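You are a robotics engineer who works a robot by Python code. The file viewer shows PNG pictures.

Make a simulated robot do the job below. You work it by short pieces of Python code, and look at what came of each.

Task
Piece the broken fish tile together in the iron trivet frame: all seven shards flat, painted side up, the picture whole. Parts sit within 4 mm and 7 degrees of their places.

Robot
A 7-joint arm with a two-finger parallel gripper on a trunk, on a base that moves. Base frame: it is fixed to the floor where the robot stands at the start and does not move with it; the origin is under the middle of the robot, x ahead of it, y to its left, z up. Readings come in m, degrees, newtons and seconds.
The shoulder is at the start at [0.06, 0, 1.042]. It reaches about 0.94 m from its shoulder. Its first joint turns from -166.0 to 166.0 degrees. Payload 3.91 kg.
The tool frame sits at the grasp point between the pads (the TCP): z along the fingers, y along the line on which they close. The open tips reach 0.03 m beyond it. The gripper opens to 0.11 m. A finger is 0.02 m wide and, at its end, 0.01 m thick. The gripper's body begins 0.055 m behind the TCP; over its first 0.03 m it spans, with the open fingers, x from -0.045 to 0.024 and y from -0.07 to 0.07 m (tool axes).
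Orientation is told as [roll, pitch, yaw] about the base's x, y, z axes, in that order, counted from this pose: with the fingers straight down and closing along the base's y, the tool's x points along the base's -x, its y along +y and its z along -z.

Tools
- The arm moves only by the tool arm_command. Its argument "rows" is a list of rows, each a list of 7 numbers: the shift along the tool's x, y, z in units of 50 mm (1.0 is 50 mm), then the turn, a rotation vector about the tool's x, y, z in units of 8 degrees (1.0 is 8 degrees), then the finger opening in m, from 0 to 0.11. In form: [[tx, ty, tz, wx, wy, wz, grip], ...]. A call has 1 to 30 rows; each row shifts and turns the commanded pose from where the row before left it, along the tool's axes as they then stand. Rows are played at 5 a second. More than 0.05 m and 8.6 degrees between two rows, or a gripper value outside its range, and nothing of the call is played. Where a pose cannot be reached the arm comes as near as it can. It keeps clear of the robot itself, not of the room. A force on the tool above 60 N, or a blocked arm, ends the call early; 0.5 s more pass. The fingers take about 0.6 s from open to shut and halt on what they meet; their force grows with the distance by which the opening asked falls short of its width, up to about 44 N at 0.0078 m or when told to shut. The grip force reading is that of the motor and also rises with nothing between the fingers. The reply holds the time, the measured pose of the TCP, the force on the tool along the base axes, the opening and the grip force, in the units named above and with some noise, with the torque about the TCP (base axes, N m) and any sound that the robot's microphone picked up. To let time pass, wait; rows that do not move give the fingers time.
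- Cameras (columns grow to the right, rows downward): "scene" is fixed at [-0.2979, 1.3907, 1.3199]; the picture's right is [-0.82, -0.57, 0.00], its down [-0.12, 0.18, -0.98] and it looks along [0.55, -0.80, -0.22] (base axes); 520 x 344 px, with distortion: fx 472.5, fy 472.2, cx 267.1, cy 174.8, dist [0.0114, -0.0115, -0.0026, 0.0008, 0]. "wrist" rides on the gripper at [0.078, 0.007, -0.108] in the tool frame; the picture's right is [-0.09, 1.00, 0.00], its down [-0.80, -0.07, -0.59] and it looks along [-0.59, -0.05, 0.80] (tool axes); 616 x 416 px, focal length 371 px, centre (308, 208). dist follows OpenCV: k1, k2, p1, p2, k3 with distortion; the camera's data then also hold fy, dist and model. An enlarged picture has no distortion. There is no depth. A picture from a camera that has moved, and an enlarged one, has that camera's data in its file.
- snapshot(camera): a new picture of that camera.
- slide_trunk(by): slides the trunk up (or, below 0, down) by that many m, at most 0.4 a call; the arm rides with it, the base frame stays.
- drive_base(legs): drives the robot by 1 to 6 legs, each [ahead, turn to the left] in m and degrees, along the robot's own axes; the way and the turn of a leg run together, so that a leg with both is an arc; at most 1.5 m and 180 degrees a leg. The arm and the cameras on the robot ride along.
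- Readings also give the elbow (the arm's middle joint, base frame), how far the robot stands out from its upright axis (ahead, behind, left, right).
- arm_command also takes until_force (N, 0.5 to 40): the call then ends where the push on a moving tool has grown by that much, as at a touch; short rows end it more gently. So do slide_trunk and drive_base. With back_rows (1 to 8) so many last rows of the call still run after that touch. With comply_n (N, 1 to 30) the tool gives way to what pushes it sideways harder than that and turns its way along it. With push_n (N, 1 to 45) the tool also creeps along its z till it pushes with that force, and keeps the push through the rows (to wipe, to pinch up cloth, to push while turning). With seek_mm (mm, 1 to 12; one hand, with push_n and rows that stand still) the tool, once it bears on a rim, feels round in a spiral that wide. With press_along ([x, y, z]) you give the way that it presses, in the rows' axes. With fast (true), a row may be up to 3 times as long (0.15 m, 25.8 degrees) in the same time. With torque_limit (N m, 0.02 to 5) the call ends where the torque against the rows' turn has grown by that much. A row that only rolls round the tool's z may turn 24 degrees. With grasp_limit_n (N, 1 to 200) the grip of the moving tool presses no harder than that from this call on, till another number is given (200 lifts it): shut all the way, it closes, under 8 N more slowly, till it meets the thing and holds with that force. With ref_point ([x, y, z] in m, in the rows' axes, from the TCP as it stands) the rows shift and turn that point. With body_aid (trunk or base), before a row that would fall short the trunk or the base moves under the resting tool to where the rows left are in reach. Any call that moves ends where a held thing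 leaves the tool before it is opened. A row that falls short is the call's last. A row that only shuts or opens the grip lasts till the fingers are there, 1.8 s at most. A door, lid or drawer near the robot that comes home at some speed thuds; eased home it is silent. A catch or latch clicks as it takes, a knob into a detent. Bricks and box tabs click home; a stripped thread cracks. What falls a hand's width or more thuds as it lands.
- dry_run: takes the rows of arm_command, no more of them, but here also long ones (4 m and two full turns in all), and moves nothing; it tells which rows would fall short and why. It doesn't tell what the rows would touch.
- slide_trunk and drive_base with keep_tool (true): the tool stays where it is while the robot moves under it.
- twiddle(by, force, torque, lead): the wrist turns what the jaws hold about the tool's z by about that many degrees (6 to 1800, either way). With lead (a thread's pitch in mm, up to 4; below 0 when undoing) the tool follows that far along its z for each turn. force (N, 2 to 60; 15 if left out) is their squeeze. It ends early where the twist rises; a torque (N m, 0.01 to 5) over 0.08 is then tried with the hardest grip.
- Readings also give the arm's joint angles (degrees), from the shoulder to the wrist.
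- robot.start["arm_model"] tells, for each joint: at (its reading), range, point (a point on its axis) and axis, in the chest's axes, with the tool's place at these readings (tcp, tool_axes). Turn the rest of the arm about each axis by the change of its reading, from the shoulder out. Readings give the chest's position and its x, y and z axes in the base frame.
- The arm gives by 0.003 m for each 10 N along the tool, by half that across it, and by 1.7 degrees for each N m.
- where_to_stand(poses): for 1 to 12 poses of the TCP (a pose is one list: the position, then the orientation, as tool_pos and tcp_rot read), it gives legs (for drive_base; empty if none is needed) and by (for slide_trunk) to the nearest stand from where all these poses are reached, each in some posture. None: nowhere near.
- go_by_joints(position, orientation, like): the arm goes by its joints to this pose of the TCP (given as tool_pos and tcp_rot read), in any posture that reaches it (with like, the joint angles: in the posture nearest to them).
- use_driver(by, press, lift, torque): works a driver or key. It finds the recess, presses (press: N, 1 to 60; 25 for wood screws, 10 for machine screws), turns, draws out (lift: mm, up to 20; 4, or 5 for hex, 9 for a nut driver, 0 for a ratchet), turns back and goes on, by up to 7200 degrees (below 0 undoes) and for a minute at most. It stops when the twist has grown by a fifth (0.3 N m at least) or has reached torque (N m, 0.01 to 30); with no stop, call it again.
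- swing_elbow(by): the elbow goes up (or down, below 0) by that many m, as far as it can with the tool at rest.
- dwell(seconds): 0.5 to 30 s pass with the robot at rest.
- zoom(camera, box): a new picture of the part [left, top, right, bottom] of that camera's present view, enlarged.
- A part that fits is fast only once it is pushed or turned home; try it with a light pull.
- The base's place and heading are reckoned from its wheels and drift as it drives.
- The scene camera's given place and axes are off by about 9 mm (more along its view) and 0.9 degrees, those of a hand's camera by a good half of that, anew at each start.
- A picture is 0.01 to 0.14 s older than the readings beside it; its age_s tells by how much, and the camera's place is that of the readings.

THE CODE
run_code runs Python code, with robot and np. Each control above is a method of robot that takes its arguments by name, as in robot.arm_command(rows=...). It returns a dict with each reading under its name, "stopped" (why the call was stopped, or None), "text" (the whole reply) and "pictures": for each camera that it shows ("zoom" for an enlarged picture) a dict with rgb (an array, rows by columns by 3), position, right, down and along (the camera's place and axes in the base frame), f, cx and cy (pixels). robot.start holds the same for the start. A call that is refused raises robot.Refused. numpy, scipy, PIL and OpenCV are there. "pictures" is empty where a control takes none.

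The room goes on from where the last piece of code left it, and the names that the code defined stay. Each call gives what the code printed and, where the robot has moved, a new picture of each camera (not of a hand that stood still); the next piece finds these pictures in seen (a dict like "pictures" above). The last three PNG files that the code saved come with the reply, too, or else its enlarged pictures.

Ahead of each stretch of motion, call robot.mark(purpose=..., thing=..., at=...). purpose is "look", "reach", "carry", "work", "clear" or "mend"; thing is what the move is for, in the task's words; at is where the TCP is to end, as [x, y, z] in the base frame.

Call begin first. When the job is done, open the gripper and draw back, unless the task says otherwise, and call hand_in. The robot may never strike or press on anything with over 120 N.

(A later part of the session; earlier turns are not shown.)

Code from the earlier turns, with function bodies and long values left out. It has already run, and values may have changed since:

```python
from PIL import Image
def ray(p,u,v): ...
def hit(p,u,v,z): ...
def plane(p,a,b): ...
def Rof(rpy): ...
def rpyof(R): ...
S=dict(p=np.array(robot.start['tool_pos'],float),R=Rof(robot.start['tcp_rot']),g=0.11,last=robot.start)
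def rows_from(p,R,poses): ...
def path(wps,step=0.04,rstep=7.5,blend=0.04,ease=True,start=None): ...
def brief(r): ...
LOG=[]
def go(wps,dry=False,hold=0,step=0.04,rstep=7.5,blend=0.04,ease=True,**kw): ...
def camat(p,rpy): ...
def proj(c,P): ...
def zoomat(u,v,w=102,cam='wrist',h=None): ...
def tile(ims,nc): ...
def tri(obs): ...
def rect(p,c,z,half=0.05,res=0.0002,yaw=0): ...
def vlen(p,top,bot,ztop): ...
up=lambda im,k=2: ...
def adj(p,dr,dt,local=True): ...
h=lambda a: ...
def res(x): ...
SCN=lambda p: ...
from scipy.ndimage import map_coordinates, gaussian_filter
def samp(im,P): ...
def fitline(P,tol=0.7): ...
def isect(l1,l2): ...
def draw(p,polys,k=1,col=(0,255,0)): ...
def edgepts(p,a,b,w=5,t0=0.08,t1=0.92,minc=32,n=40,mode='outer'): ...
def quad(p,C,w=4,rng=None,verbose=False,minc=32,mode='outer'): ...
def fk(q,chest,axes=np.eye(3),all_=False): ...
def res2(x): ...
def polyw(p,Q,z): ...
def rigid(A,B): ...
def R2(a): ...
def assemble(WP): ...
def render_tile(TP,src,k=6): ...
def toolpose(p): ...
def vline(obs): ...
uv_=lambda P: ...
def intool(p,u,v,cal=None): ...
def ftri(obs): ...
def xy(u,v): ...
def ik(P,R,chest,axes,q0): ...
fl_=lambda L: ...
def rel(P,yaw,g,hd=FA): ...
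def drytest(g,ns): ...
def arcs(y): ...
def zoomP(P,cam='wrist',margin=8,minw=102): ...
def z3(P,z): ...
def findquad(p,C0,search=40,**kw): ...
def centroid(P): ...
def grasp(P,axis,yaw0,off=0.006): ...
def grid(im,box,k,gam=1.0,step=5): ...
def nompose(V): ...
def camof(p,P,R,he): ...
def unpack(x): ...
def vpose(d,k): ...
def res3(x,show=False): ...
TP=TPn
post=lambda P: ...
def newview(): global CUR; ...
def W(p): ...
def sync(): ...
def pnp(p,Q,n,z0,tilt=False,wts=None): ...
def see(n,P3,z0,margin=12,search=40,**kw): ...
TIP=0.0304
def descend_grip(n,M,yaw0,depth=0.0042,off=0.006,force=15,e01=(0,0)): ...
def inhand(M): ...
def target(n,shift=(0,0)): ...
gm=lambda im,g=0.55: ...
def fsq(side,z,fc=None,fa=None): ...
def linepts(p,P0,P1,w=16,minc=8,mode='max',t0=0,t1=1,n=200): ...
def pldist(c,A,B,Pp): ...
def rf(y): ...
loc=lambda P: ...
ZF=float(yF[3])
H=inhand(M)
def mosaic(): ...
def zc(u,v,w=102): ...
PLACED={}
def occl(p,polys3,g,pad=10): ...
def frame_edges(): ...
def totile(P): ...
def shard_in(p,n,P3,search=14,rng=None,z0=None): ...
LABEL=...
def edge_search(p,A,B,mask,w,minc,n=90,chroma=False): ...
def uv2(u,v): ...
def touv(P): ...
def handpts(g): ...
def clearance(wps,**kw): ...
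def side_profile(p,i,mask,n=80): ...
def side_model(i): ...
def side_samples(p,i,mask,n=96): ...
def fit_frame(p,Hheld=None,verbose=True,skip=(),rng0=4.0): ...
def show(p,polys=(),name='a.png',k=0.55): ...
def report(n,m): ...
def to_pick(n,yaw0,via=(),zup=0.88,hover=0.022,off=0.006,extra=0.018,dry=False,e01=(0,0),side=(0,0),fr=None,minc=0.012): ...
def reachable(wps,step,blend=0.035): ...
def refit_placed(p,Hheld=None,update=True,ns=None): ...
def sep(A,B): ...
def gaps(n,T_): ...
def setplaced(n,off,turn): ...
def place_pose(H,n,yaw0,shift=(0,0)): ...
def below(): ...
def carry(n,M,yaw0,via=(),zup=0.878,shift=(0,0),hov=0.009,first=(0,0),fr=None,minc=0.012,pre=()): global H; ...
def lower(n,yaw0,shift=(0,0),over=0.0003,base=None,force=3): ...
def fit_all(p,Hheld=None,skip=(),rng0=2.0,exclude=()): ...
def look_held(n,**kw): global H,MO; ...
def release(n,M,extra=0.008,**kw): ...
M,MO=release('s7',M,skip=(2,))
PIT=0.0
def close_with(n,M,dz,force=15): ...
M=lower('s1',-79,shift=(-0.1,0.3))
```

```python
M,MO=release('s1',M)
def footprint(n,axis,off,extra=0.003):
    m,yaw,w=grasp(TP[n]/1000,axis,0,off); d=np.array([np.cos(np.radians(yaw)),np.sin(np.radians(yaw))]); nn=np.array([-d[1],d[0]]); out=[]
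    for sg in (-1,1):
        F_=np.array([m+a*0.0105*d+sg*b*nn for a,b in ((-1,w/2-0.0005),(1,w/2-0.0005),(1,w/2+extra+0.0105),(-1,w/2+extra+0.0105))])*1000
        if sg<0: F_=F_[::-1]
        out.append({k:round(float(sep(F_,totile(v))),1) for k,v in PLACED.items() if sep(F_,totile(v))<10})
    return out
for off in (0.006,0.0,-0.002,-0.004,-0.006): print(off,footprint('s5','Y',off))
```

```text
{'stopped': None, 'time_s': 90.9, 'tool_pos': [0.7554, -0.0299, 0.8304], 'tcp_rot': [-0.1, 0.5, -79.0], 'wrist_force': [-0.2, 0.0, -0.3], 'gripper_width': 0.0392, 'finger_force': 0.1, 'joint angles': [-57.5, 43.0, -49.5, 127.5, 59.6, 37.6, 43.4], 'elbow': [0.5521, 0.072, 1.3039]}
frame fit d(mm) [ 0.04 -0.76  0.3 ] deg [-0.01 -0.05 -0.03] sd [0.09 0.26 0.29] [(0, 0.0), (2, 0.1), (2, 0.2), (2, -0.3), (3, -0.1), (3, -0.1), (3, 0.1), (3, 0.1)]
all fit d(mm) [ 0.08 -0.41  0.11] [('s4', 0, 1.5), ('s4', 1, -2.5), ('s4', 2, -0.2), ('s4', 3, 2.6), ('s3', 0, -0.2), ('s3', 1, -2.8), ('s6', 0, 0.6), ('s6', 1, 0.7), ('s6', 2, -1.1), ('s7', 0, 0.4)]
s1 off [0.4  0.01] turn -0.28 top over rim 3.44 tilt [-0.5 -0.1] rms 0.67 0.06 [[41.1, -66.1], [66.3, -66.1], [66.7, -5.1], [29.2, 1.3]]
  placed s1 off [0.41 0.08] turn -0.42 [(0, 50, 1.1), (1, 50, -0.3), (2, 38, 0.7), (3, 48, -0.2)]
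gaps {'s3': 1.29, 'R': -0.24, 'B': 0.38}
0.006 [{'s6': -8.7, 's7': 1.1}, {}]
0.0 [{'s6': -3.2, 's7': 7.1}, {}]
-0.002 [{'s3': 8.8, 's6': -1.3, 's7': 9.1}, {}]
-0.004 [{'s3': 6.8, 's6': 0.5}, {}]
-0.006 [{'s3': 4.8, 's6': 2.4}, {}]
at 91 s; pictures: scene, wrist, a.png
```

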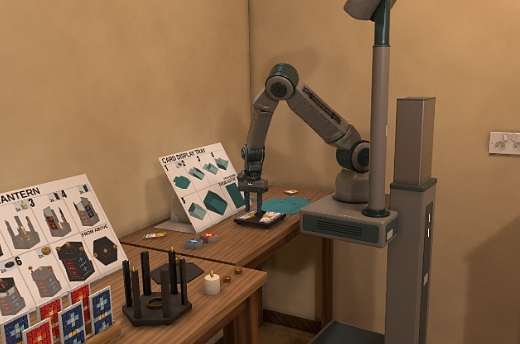

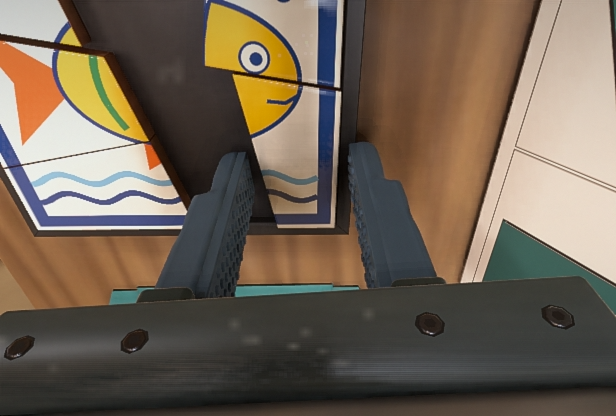

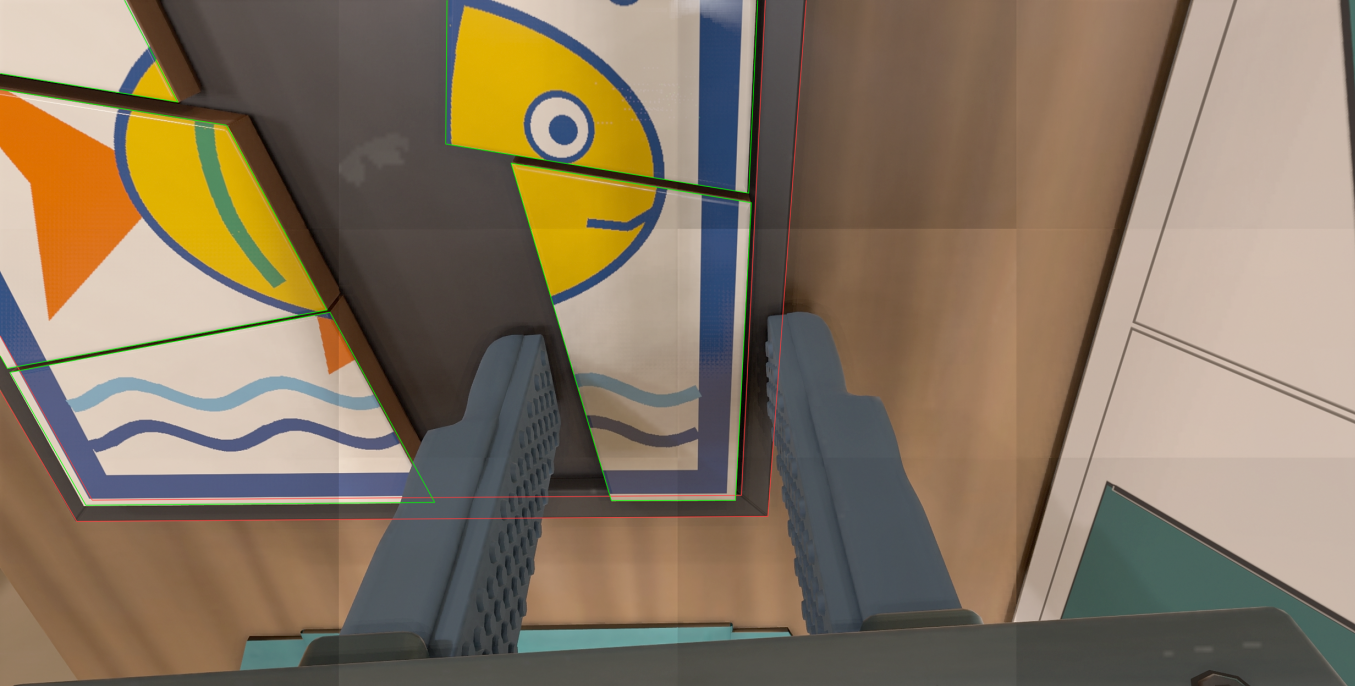

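```python
setplaced('s1',(0.3,0.0),-0.3)
M=to_pick('s5',-23,via=[uv2(0.745,-0.33)],zup=0.875,off=-0.0065,hover=0.02)
```

```text
to [ 0.83526332 -0.44271225] -22.7 0.079 {'card': 0.041, 'wall': 0.064}
{'stopped': None, 'time_s': 94.6, 'tool_pos': [0.8356, -0.4415, 0.8354], 'tcp_rot': [0.6, 0.0, -22.5], 'wrist_force': [0.2, 0.1, -0.1], 'gripper_width': 0.078, 'finger_force': 0.1, 'joint angles': [7.4, 51.0, -38.2, 96.7, 41.6, 47.6, -41.5], 'elbow': [0.6896, -0.2078, 1.2609]}
s5 c [ 0.8279 -0.4409  0.7888] a -17.94 rms 0.09 | tilt [-0.  -0.1] z 0.7888 rms 0.06 | tips above top 16.91
at 95 s; pictures: scene, wrist, a.png
```

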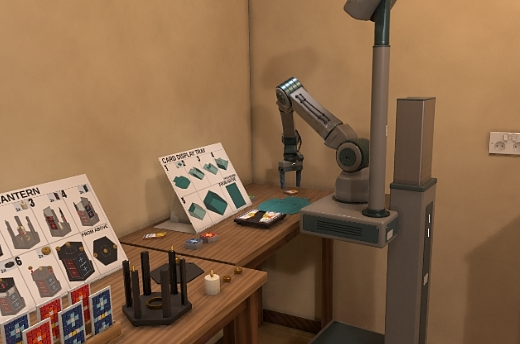

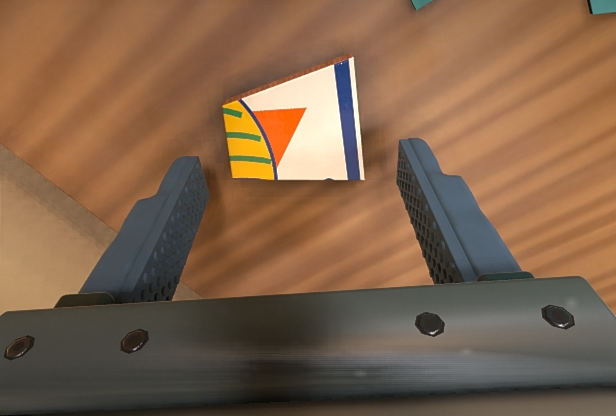

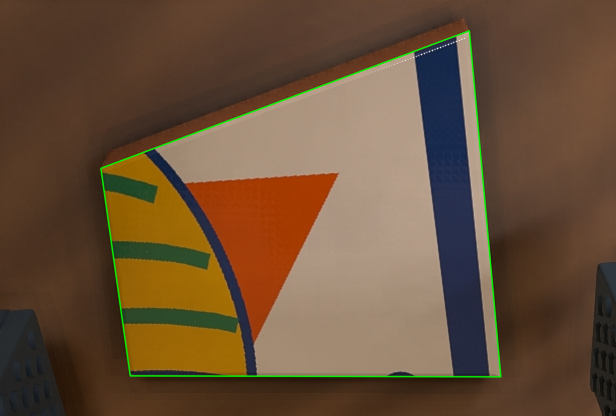

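```python
M,ok=descend_grip('s5',M,-23,depth=0.0045,off=-0.0065,force=26)
```

```text
{'stopped': None, 'time_s': 95.9, 'tool_pos': [0.8361, -0.4434, 0.8151], 'tcp_rot': [-0.1, -0.1, -22.5], 'wrist_force': [0.2, 0.2, 0.3], 'gripper_width': 0.078, 'finger_force': 0.1, 'joint angles': [8.1, 52.9, -37.0, 96.7, 42.5, 45.2, -42.1], 'elbow': [0.6983, -0.2077, 1.2456]}
s5 c [ 0.8299 -0.4402  0.7887] a -17.9 rms 0.14 | tilt [-0.1 -0. ] z 0.7887 rms 0.12 | tips above top -3.08
xy err [-0.42  0.76] depth 3.48
NOT closing
at 96 s; pictures: scene, wrist, a.png
```

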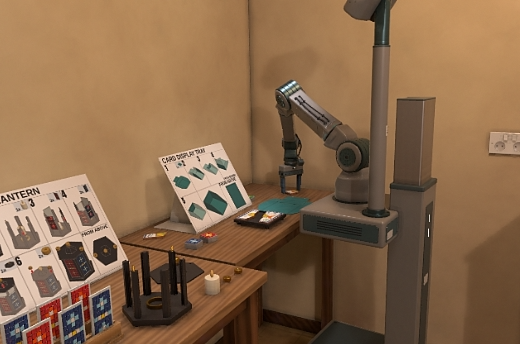

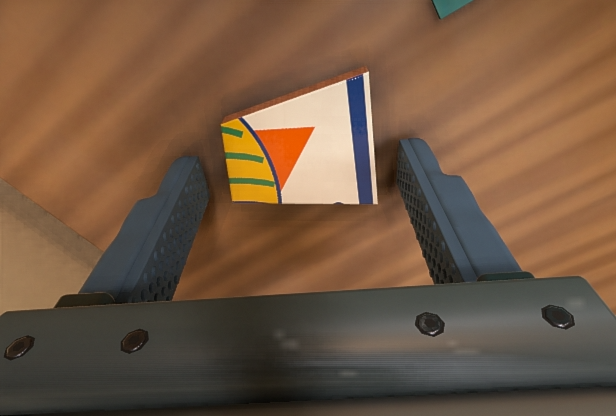

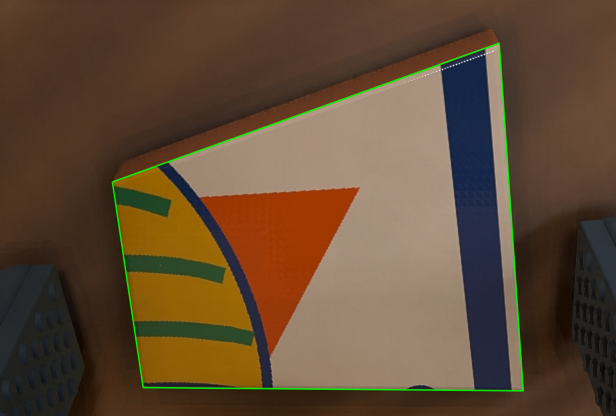

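```python
M=close_with('s5',M,-0.0009,force=26)
```

```text
{'stopped': None, 'time_s': 97.0, 'tool_pos': [0.8357, -0.442, 0.8154], 'tcp_rot': [-0.1, -0.1, -22.5], 'wrist_force': [0.3, 0.8, 1.4], 'gripper_width': 0.0594, 'finger_force': 22.7, 'joint angles': [8.1, 52.9, -36.8, 96.9, 42.5, 44.9, -42.2], 'elbow': [0.6983, -0.2077, 1.2456]}
s5 c [ 0.8289 -0.44    0.7898] a -17.91 rms 0.17 | tilt [-0.1 -0. ] z 0.7898 rms 0.15 | tips above top -4.83
at 97 s; pictures: scene, wrist, a.png
```

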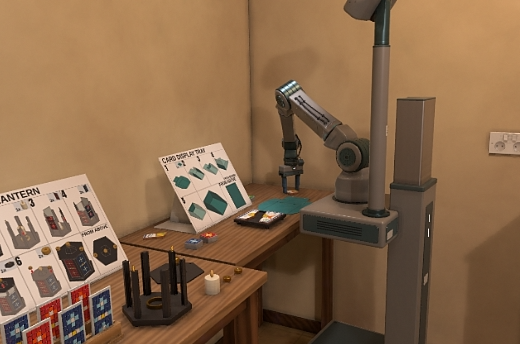

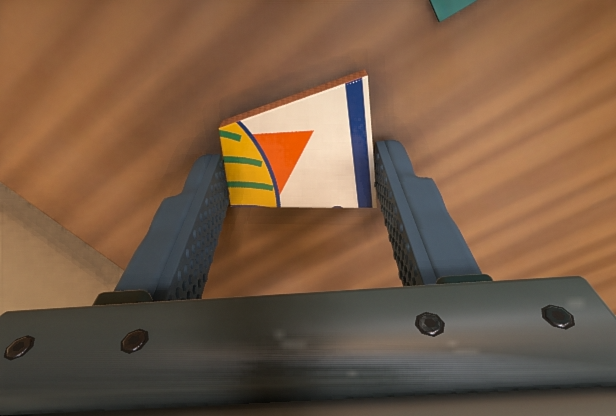

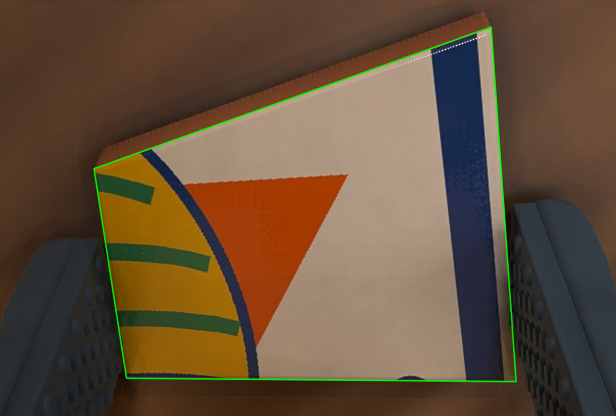

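```python
M=carry('s5',M,2,via=[uv2(0.725,-0.30)],zup=0.875,hov=0.012,shift=(0.1,-0.1)); refit_placed(MO,H,update=False)
```

```text
to [0.70317129 0.03880628] 1.8 0.8465 {'card': 0.092, 'wall': 0.065}
{'stopped': None, 'time_s': 101.1, 'tool_pos': [0.7063, 0.0403, 0.8466], 'tcp_rot': [0.0, -0.1, 1.4], 'wrist_force': [-0.5, -1.0, -0.5], 'gripper_width': 0.0594, 'finger_force': 22.7, 'joint angles': [-57.3, 31.7, -32.8, 130.6, 38.7, 27.2, -7.5], 'elbow': [0.5195, 0.0339, 1.3502]}
frame fit d(mm) [ 1.21 -1.15 -0.44] deg [0.06 0.03 0.07] sd [0.33 0.15 0.22] [(1, 0.0), (1, -0.0), (1, -0.0), (2, -0.2), (2, 0.0), (2, -0.0), (2, 0.2), (3, 0.0), (3, 0.0), (3, 0.1), (3, -0.2)]
all fit d(mm) [ 1.16 -1.07 -0.55] [('s4', 0, 2.1), ('s4', 1, -0.4), ('s4', 2, 3.5), ('s3', 0, 0.8), ('s3', 1, 0.1), ('s6', 0, 2.2), ('s6', 1, 1.1), ('s6', 2, -2.2), ('s7', 0, 1.9), ('s7', 1, 1.4), ('s7', 2, -3.8), ('s1', 0, 1.4), ('s1', 1, 2.6), ('s1', 2, 0.5)]
s5 off [ 4.59 -1.11] turn -0.47 top over rim 19.51 tilt [0.2 0.1] rms 0.26 0.04 [[-12.9, 9.8], [22.5, 3.6], [34.1, 64.8], [-22.5, 65.2]]
slip mm 0.1 tips over rim 14.3 rpy [ 0.02 -0.11  1.39]
  placed s4 off [-0.31  0.15] turn -0.38 [(0, 27, 2.6), (1, 50, 0.4), (2, 44, 2.3)]
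  placed s3 off [ 0.37 -0.38] turn -0.25 [(0, 32, -2.0), (1, 50, -0.4), (2, 25, -1.9)]
  placed s6 off [-0.1  -1.14] turn -0.09 [(0, 44, -0.1), (1, 50, 0.1), (2, 31, -0.1)]
  placed s7 off [ 0.17 -0.44] turn -0.09 [(0, 33, -0.7), (1, 42, -0.1), (2, 16, -0.7)]
  placed s1 off [ 0.81 -0.09] turn -0.26 [(0, 17, 0.8), (1, 10, -0.2), (2, 43, 0.6)]
at 101 s; pictures: scene, wrist, a.png
```

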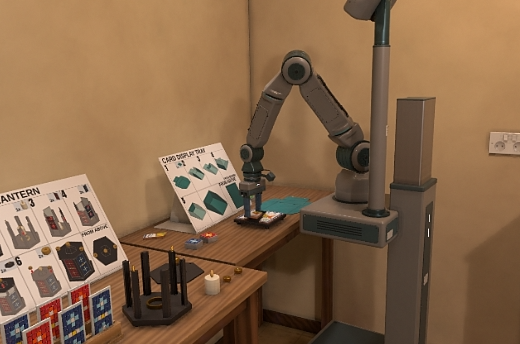

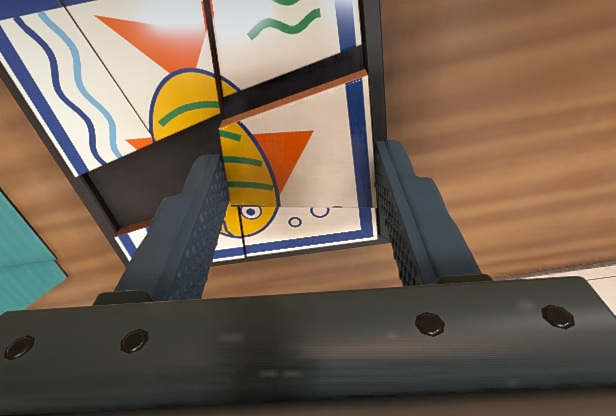

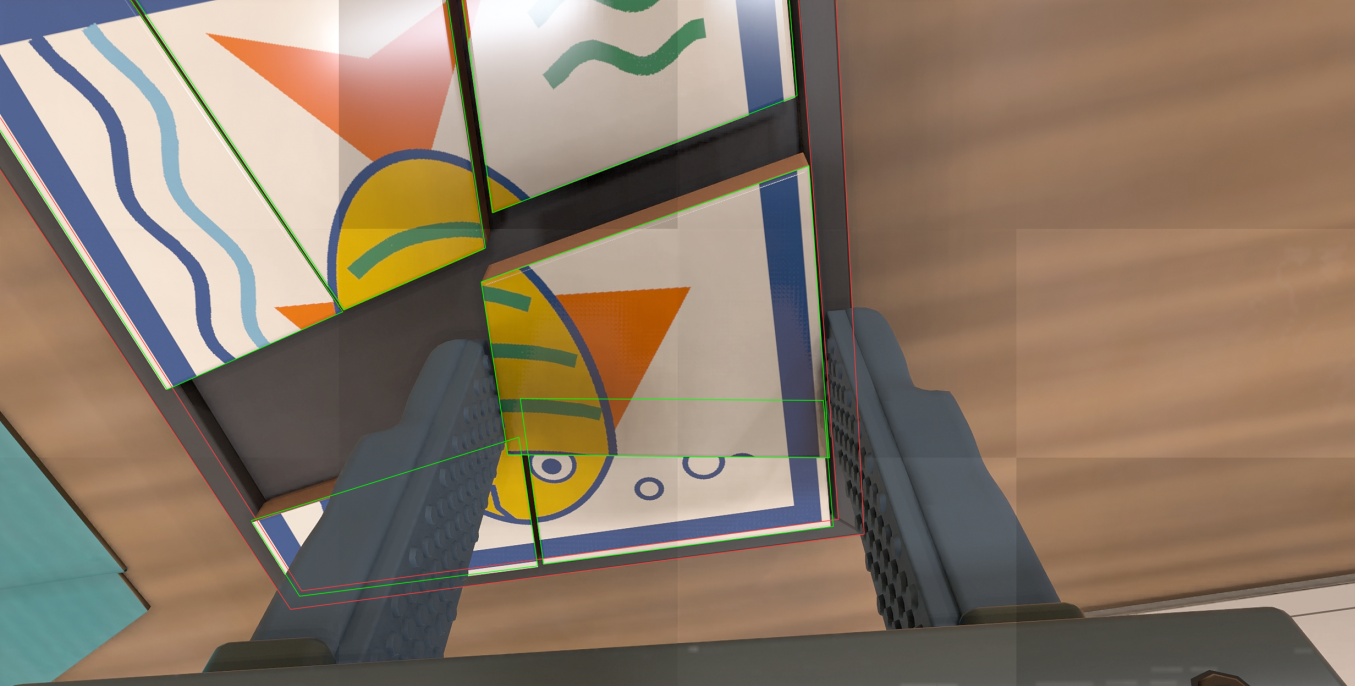

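```python
def finger_gaps(extra=0.0):
    P,R=CUR['nom']; g=S['last']['gripper_width']; out=[]
    for sg in (-1,1):
        X=P+np.array([[a*0.0105,sg*b,TIP] for a,b in ((-1,g/2),(1,g/2),(1,g/2+extra+0.0105),(-1,g/2+extra+0.0105))])@R.T; F_=totile(X)
        if np.cross(np.r_[F_[1]-F_[0],0],np.r_[F_[2]-F_[1],0])[2]<0: F_=F_[::-1]
        out.append({k:round(float(sep(F_,totile(v))),1) for k,v in PLACED.items() if sep(F_,totile(v))<10})
    return out
def centre(n,yaw0,shift,above=0.0025,**kw):
    sync(); t,yaw=place_pose(H,n,yaw0,shift); z1=ZF+0.0036+0.008+above+below()[0]; print('move',((np.r_[t,z1]-S['p'])*1000).round(2),round(yaw-S['e'][2],2))
    r=go([([*t,z1],[0,PIT,yaw],0)],step=0.004,until_force=3); M=look_held(n,**kw); print('gaps',gaps(n,totile(M['t']['P'])),'fingers',finger_gaps(0.003)); return M
M=centre('s5',2,(0.15,-0.3))
```

```text
move [-4.46  0.37 -5.42] 0.47
{'stopped': None, 'time_s': 102.7, 'tool_pos': [0.6999, 0.038, 0.8412], 'tcp_rot': [-0.1, 0.3, 2.0], 'wrist_force': [0.3, 0.5, -0.5], 'gripper_width': 0.0594, 'finger_force': 22.9, 'joint angles': [-57.0, 32.0, -31.9, 131.3, 39.1, 26.4, -8.2], 'elbow': [0.5197, 0.0374, 1.3478]}
frame fit d(mm) [ 1.29 -1.28 -0.34] deg [ 0.03 -0.   -0.03] sd [0.33 0.13 0.2 ] [(1, 0.0), (1, -0.0), (1, -0.1), (2, -0.1), (2, 0.1), (2, 0.0), (2, 0.0), (3, -0.0), (3, -0.0), (3, -0.0), (3, -0.0)]
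all fit d(mm) [ 1.36 -1.17 -0.52] [('s4', 0, 2.1), ('s4', 1, -0.8), ('s4', 2, 3.5), ('s4', 3, -1.3), ('s3', 0, 1.3), ('s3', 1, 0.4), ('s6', 0, 2.3), ('s6', 1, 0.7), ('s6', 2, -2.5), ('s7', 0, 2.2), ('s7', 2, -3.8), ('s1', 1, 2.5), ('s1', 2, 0.1)]
s5 off [-1.65 -1.87] turn 0.01 top over rim 14.28 tilt [0.  0.5] rms 0.61 0.22 [[-18.9, 8.8], [16.5, 3.0], [27.6, 64.2], [-29.0, 64.2]]
slip mm 0.1 tips over rim 8.99 rpy [-0.23  0.31  1.86]
gaps {'s3': 2.9, 's6': 0.37, 's7': -0.39, 'T': 2.26} fingers [{'s3': 5.7, 's6': 1.2}, {}]
at 103 s; pictures: scene, wrist, a.png
```

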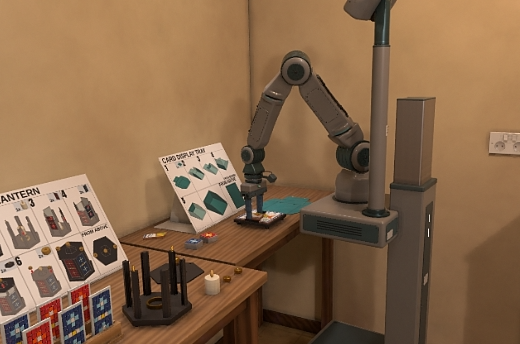

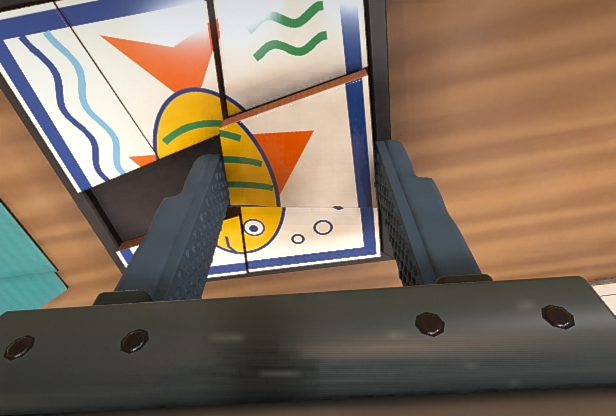

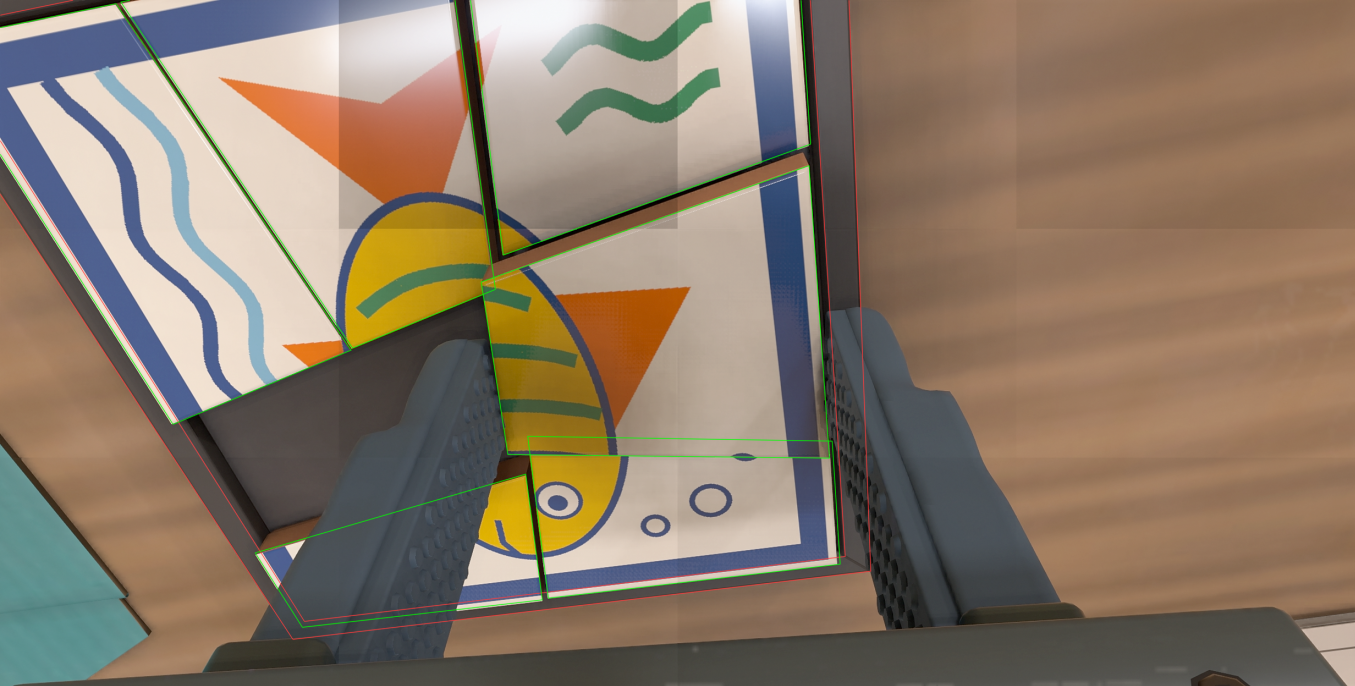

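```python
M=centre('s5',2,(0.1,-0.4),above=0.0018)
```

```text
move [ 1.44  1.55 -0.84] -0.01
{'stopped': None, 'time_s': 103.5, 'tool_pos': [0.702, 0.0397, 0.8391], 'tcp_rot': [0.0, 0.0, 1.9], 'wrist_force': [0.6, 0.1, -0.4], 'gripper_width': 0.0594, 'finger_force': 22.6, 'joint angles': [-56.7, 32.0, -31.5, 131.3, 39.6, 25.9, -8.5], 'elbow': [0.5206, 0.0341, 1.3447]}
frame fit d(mm) [ 0.47 -1.1   0.66] deg [ 0.04 -0.01  0.06] sd [0.34 0.13 0.22] [(1, 0.3), (1, 0.0), (1, -0.2), (2, -0.3), (2, 0.0), (2, 0.1), (2, 0.2), (3, -0.1), (3, 0.0), (3, 0.1), (3, -0.1)]
all fit d(mm) [ 0.22 -1.05  0.63] [('s4', 0, 2.2), ('s4', 1, -0.6), ('s4', 2, 3.5), ('s4', 3, -1.5), ('s3', 0, 0.7), ('s3', 1, 0.1), ('s3', 2, -4.2), ('s6', 0, 2.2), ('s6', 1, 0.5), ('s6', 2, -2.6), ('s7', 0, 2.3), ('s7', 1, 0.4), ('s7', 2, -4.0), ('s1', 0, 1.6), ('s1', 1, 2.7), ('s1', 2, 0.7)]
s5 off [ 0.19 -0.26] turn 0.01 top over rim 13.36 tilt [-0.7 -0.6] rms 1.37 0.94 [[-17.0, 10.5], [18.4, 4.6], [29.4, 65.9], [-27.1, 65.8]]
slip mm 0.9 tips over rim 8.26 rpy [-0.   -0.15  1.95]
gaps {'s3': 1.39, 's6': 2.27, 's7': 1.7, 'T': 0.65} fingers [{'s3': 4.0, 's6': 3.3}, {}]
at 104 s; pictures: scene, wrist, a.png
```

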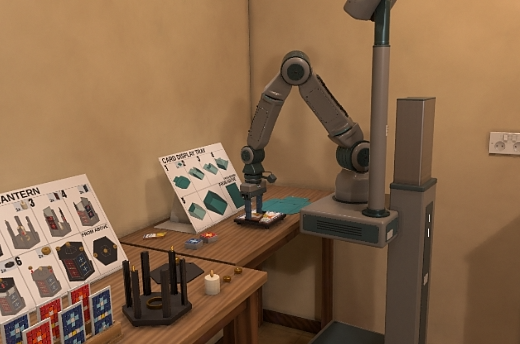

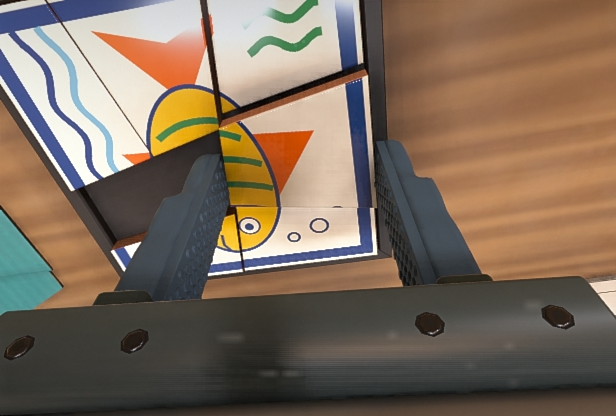

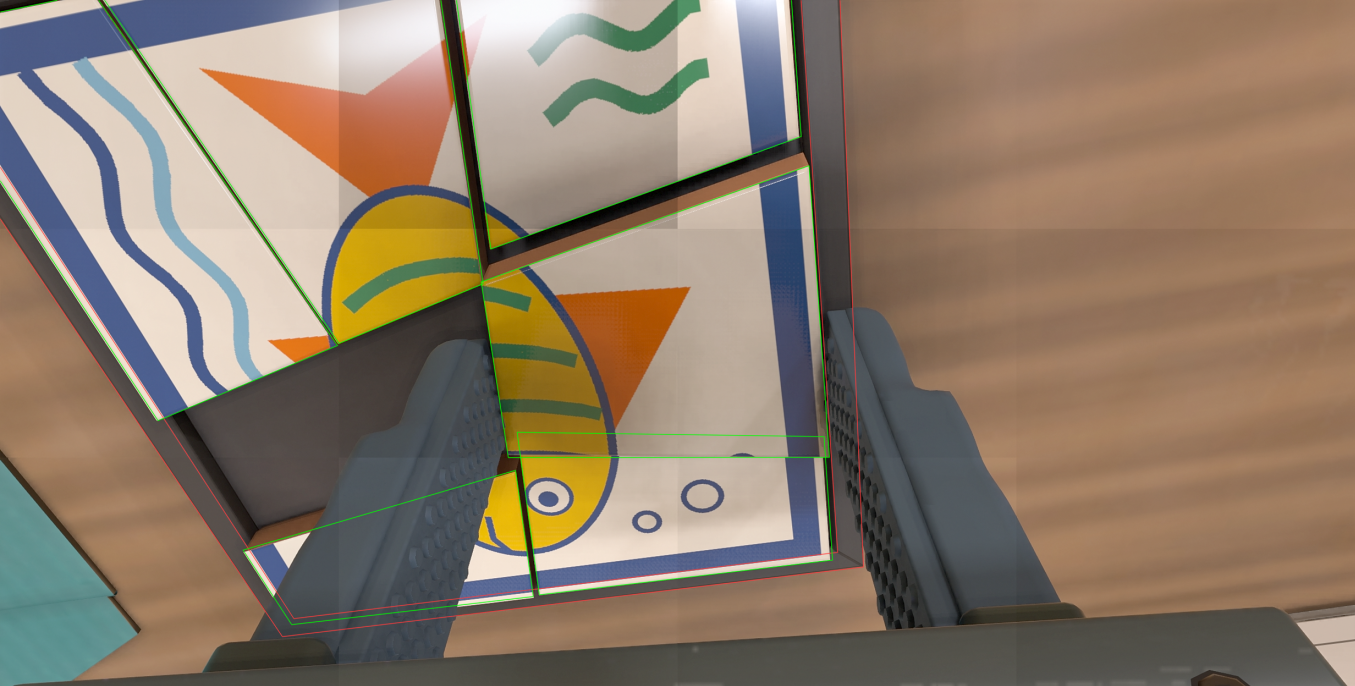

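```python
def straight_down(n,dz,**kw):
    r=go([(S['p']-[0,0,dz],S['e'],0)],step=0.004,until_force=3); M=look_held(n,**kw); print('gaps',gaps(n,totile(M['t']['P'])),'fingers',finger_gaps(0.003)); return M
M=straight_down('s5',0.0078)
```

```text
{'stopped': None, 'time_s': 104.7, 'tool_pos': [0.7002, 0.0412, 0.8313], 'tcp_rot': [0.0, 0.0, 1.8], 'wrist_force': [0.1, 1.1, 0.4], 'gripper_width': 0.0594, 'finger_force': 22.6, 'joint angles': [-55.6, 33.0, -29.9, 131.4, 40.8, 24.6, -9.5], 'elbow': [0.5257, 0.0379, 1.3416]}
frame fit d(mm) [-1.04 -1.62  0.45] deg [0.09 0.01 0.05] sd [0.4  0.15 0.25] [(1, 0.4), (1, 0.0), (1, -0.4), (2, -0.2), (2, -0.6), (2, 0.2), (2, 0.5), (3, 0.0), (3, 0.0), (3, -0.0), (3, -0.0)]
all fit d(mm) [-0.99 -1.57  0.42] [('s4', 0, 3.0), ('s4', 2, 1.5), ('s3', 1, 2.0), ('s6', 0, -1.0), ('s7', 0, 0.4), ('s1', 1, 1.4), ('s1', 2, -3.6)]
s5 off [-3.49  0.36] turn 0.04 top over rim 5.36 tilt [0.1 0.1] rms 0.2 0.1 [[-20.7, 11.1], [14.7, 5.2], [25.7, 66.5], [-30.8, 66.4]]
slip mm 0.7 tips over rim 0.15 rpy [ 0.07 -0.02  1.91]
gaps {'s3': 5.1, 's6': 2.26, 's7': -1.79, 'T': 0.01} fingers [{'s3': 7.7, 's6': -0.0}, {}]
at 105 s; pictures: scene, wrist, a.png
```

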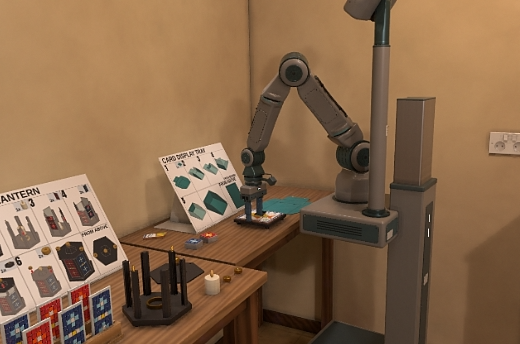

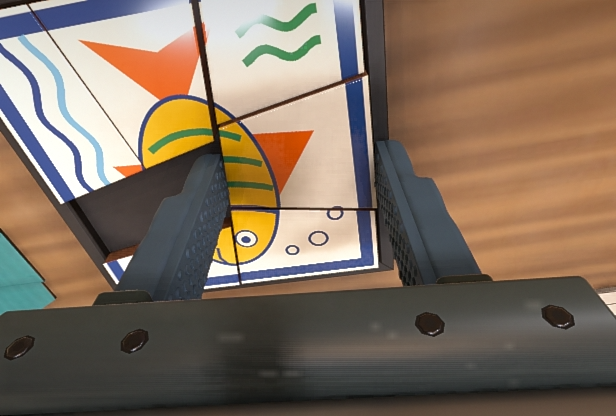

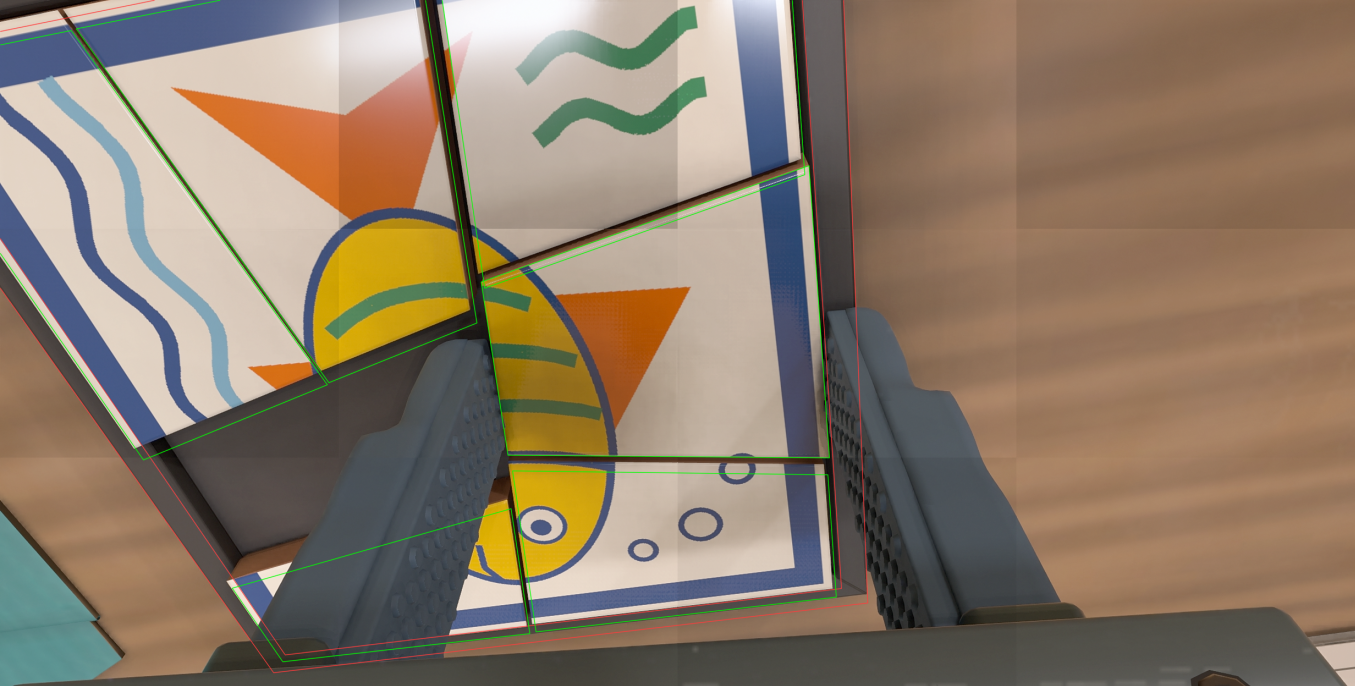

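```python
M=look_held('s5',rng0=5.0); print('gaps',gaps('s5',totile(M['t']['P'])),'fingers',finger_gaps(0.003))
```

```text
frame fit d(mm) [-1.01 -1.57  0.43] deg [0.06 0.   0.1 ] sd [0.37 0.13 0.24] [(1, 0.3), (1, 0.0), (1, -0.3), (2, -0.2), (2, -0.2), (2, -0.1), (2, 0.6), (3, -0.0), (3, 0.0), (3, 0.1), (3, -0.1)]
all fit d(mm) [-0.98 -1.53  0.4 ] [('s4', 0, 3.0), ('s4', 2, 1.4), ('s3', 1, 2.1), ('s6', 0, -0.8), ('s7', 0, 0.3), ('s1', 1, 1.8), ('s1', 2, -3.2)]
s5 off [-3.47  0.39] turn 0.08 top over rim 5.34 tilt [0.1 0. ] rms 0.17 0.11 [[-20.7, 11.1], [14.8, 5.2], [25.7, 66.5], [-30.8, 66.5]]
slip mm 0.0 tips over rim 0.13 rpy [ 0.05 -0.03  1.94]
gaps {'s3': 5.07, 's6': 2.28, 's7': -1.75, 'T': -0.03} fingers [{'s3': 7.6, 's6': 0.0}, {}]
at 105 s; pictures: a.png
```

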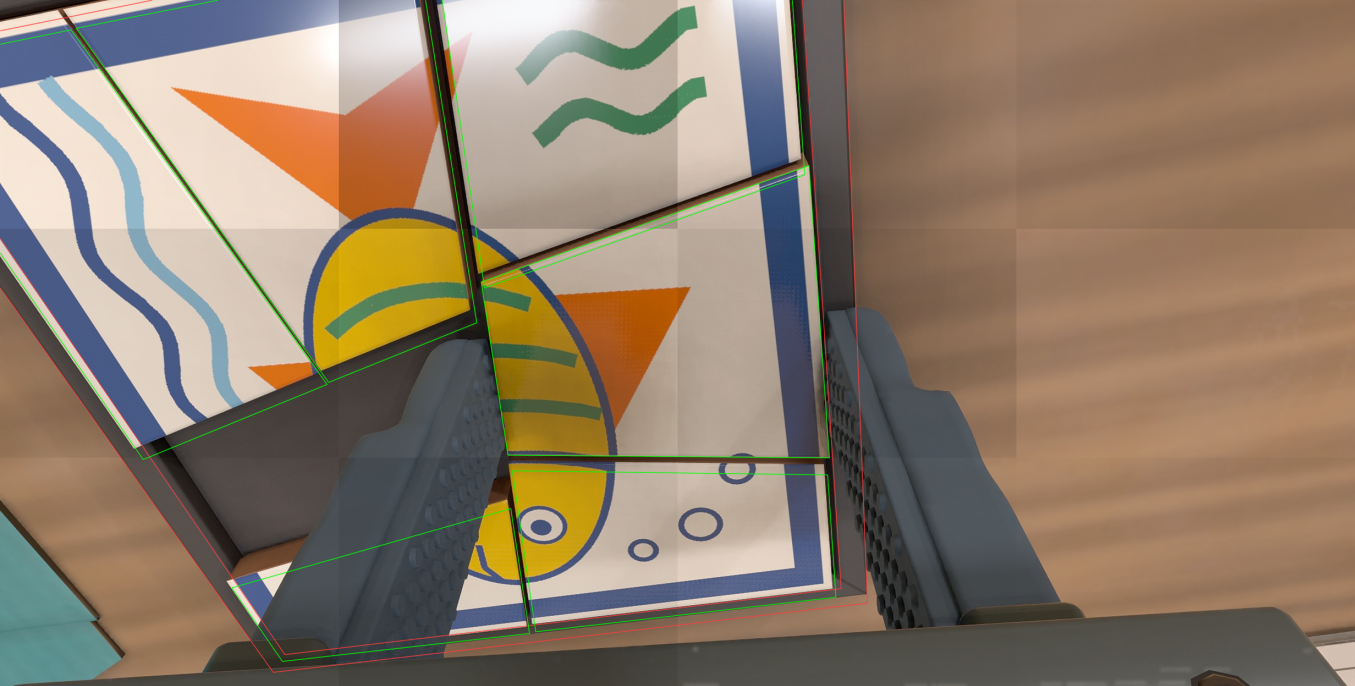

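```python
def coarse(p,Hheld,exclude=()):
    P0,R0_=CUR.setdefault('raw0',CUR.get('raw',CUR['nom'])); CUR['nom']=(P0,R0_); c=W(p)
    mask=occl(p,[P0+Hheld@R0_.T] if Hheld is not None else [],S['last']['gripper_width'],pad=8); V=gaussian_filter(p['rgb'].max(2).astype(np.float32),1.0); Hh,Ww=V.shape
    I,O=[],[]
    for n,X in PLACED.items():
        if n in exclude: continue
        for i in range(4):
            d=X[(i+1)%4]-X[i]; L=np.linalg.norm(d); nn=np.array([d[1],-d[0],0])/L; q=X[i]+np.linspace(0.05,0.95,int(L/0.002))[:,None]*d
            I.append(q-0.0004*nn); O.append(q+0.0004*nn)
    I,O=np.vstack(I),np.vstack(O); best=(-1e9,)
    for dz in (-0.001,0,0.001):
      for dx in np.arange(-0.004,0.0041,0.0002):
        for dy in np.arange(-0.004,0.0041,0.0002):
            a=proj(c,I-[dx,dy,dz]).astype(int); b=proj(c,O-[dx,dy,dz]).astype(int)
            k=(a>=0).all(1)&(b>=0).all(1)&(a[:,0]<Ww)&(b[:,0]<Ww)&(a[:,1]<Hh)&(b[:,1]<Hh); a,b=a[k],b[k]
            k=(mask[a[:,1],a[:,0]]==0)&(mask[b[:,1],b[:,0]]==0); s=np.clip(V[a[k,1],a[k,0]]-V[b[k,1],b[k,0]],-70,70).sum()
            if s>best[0]: best=(s,dx,dy,dz)
    print('coarse',np.round(np.array(best[1:])*1000,1)); CUR['raw']=(P0+best[1:],R0_); CUR['nom']=CUR['raw']
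def look_held(n,**kw):
    global MO,H
    newview(); MO=mosaic(); coarse(MO,H); kw.setdefault('rng0',0.8); fit_all(MO,H,**kw); P,R=CUR['nom']; M=shard_in(MO,n,P+H@R.T,search=0); report(n,M)
    H2=inhand(M); print('slip mm',np.abs(H2-H).max().round(4)*1000,'tips over rim',round((P[2]-below()[1]-ZF)*1000,2),'rpy',rpyof(R).round(2))
    if M['t']['rms']<0.5: H=H2
    show(MO,[M['Q']]+[proj(W(MO),P_) for P_ in PLACED.values()]); return M
M=look_held('s5'); print('gaps',gaps('s5',totile(M['t']['P'])),'fingers',finger_gaps(0.003))
```

```text
coarse [ 1.2 -0.6  1. ]
frame fit d(mm) [ 0.68 -0.64 -0.56] deg [0.06 0.01 0.09] sd [0.35 0.11 0.22] [(1, 0.1), (1, -0.0), (1, -0.1), (2, -0.1), (2, 0.0), (2, -0.0), (2, 0.1), (3, 0.0), (3, -0.0), (3, -0.0), (3, -0.0)]
all fit d(mm) [ 0.52 -0.57 -0.69] [('s4', 0, 2.1), ('s4', 1, -0.8), ('s4', 2, 3.7), ('s4', 3, -1.6), ('s3', 0, 1.2), ('s3', 1, 0.4), ('s3', 3, -1.2), ('s6', 0, 2.0), ('s6', 1, 0.7), ('s6', 2, -2.4), ('s7', 0, 2.0), ('s7', 2, -4.0), ('s1', 0, 2.0), ('s1', 1, 2.8), ('s1', 2, 0.3)]
s5 off [-0.69  0.43] turn 0.01 top over rim 5.23 tilt [ 0.1 -0.1] rms 0.2 0.09 [[-17.9, 11.2], [17.5, 5.3], [28.5, 66.5], [-28.0, 66.5]]
slip mm 0.0 tips over rim 0.04 rpy [ 0.   -0.17  1.87]
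gaps {'s3': 2.37, 's6': 2.8, 's7': 0.96, 'T': -0.04} fingers [{'s3': 4.9, 's6': 2.7}, {}]
at 105 s; pictures: a.png
```

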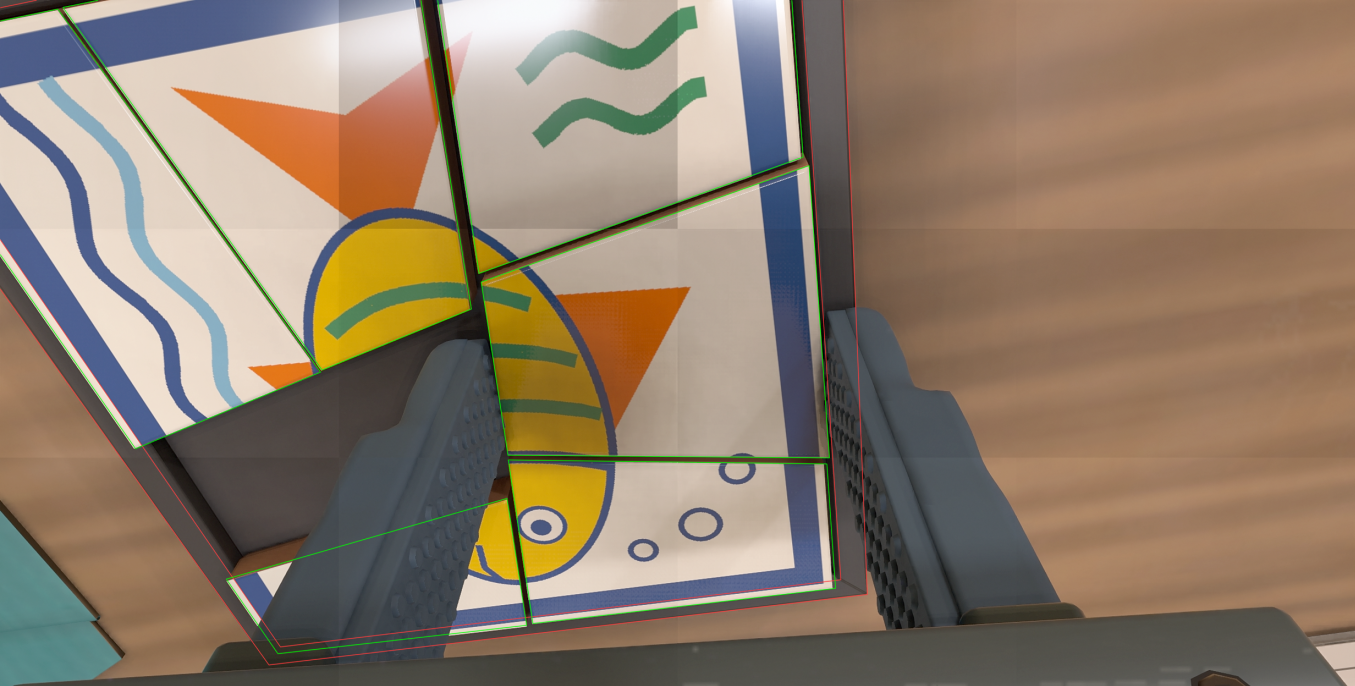

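```python
def release(n,M,extra=0.008,**kw):
    g=round(S['last']['gripper_width']+extra,4)
    robot.mark(purpose='clear',thing=LABEL[n],at=[float(S['p'][0]),float(S['p'][1]),0.88])
    r=robot.arm_command(rows=[[0,0,0,0,0,0,g]]); S['g']=g; S['last']=r; LOG.append(r); brief(r)
    newview(); MO=mosaic(); P3=z3(M['t']['P'][:,:2],ZF+0.0036); PLACED[n]=P3; coarse(MO,None,(n,)); kw.setdefault('rng0',0.8); fit_all(MO,exclude=(n,),**kw)
    m=shard_in(MO,n,P3,search=0); report(n,m); refit_placed(MO,ns=[n]); print('gaps',gaps(n,totile(PLACED[n])))
    show(MO,[proj(W(MO),P_) for P_ in PLACED.values()]); return m,MO
M,MO=release('s5',M,extra=0.007); refit_placed(MO,update=False)
```

```text
{'stopped': None, 'time_s': 105.3, 'tool_pos': [0.7004, 0.0413, 0.8315], 'tcp_rot': [0.0, 0.0, 1.8], 'wrist_force': [0.0, 0.2, 0.9], 'gripper_width': 0.0667, 'finger_force': 0.1, 'joint angles': [-55.6, 33.0, -29.9, 131.3, 40.8, 24.6, -9.4], 'elbow': [0.5257, 0.0379, 1.3416]}
coarse [ 2.  -0.8  0. ]
frame fit d(mm) [-0.18 -0.33  0.35] deg [ 0.07 -0.04  0.12] sd [0.24 0.11 0.18] [(1, 0.1), (1, 0.3), (1, -0.2), (1, -0.1), (2, -0.2), (2, -0.0), (2, 0.0), (2, 0.2), (3, -0.2), (3, 0.1), (3, 0.1), (3, 0.0)]
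all fit d(mm) [-0.32 -0.21  0.12] [('s4', 0, 1.7), ('s4', 1, -1.1), ('s4', 2, -0.6), ('s4', 3, -1.1), ('s3', 0, 0.9), ('s3', 1, 0.2), ('s3', 3, -0.4), ('s6', 0, 1.1), ('s6', 1, 0.1), ('s6', 2, -1.8), ('s7', 0, 1.5), ('s7', 1, 0.1), ('s7', 2, -3.9), ('s1', 1, 3.0), ('s1', 2, 0.6)]
s5 off [-0.15  0.43] turn 0.08 top over rim 3.09 tilt [-0.1 -0.1] rms 0.2 0.05 [[-17.3, 11.1], [18.1, 5.3], [29.0, 66.6], [-27.5, 66.5]]
  placed s5 off [-0.38  0.47] turn 0.16 [(0, 50, -1.0), (1, 49, -0.7), (2, 50, -1.1), (3, 42, -0.3)]
gaps {'s3': 2.0, 's6': 2.86, 's7': 1.26, 'T': -0.16}
  placed s4 off [-0.31  0.27] turn -0.66 [(0, 22, 2.2), (1, 50, -0.3), (2, 48, 2.1), (3, 13, -0.7)]
  placed s3 off [ 0.34 -0.36] turn -0.2 [(0, 50, -2.0), (1, 50, -0.1), (2, 50, -2.0), (3, 45, 0.3)]
  placed s6 off [-0.22 -1.06] turn -0.13 [(0, 49, -0.3), (1, 48, 0.1), (2, 38, -0.3)]
  placed s7 off [ 0.05 -0.42] turn -0.06 [(0, 41, -1.2), (1, 50, -0.2), (2, 26, -1.1)]
  placed s1 off [ 0.84 -0.02] turn -0.3 [(1, 16, 0.1), (2, 50, -0.0)]
  placed s5 off [-0.38  0.47] turn 0.17 [(0, 50, -1.0), (1, 49, -0.7), (2, 50, -1.1), (3, 42, -0.3)]
at 105 s; pictures: scene, wrist, a.png
```

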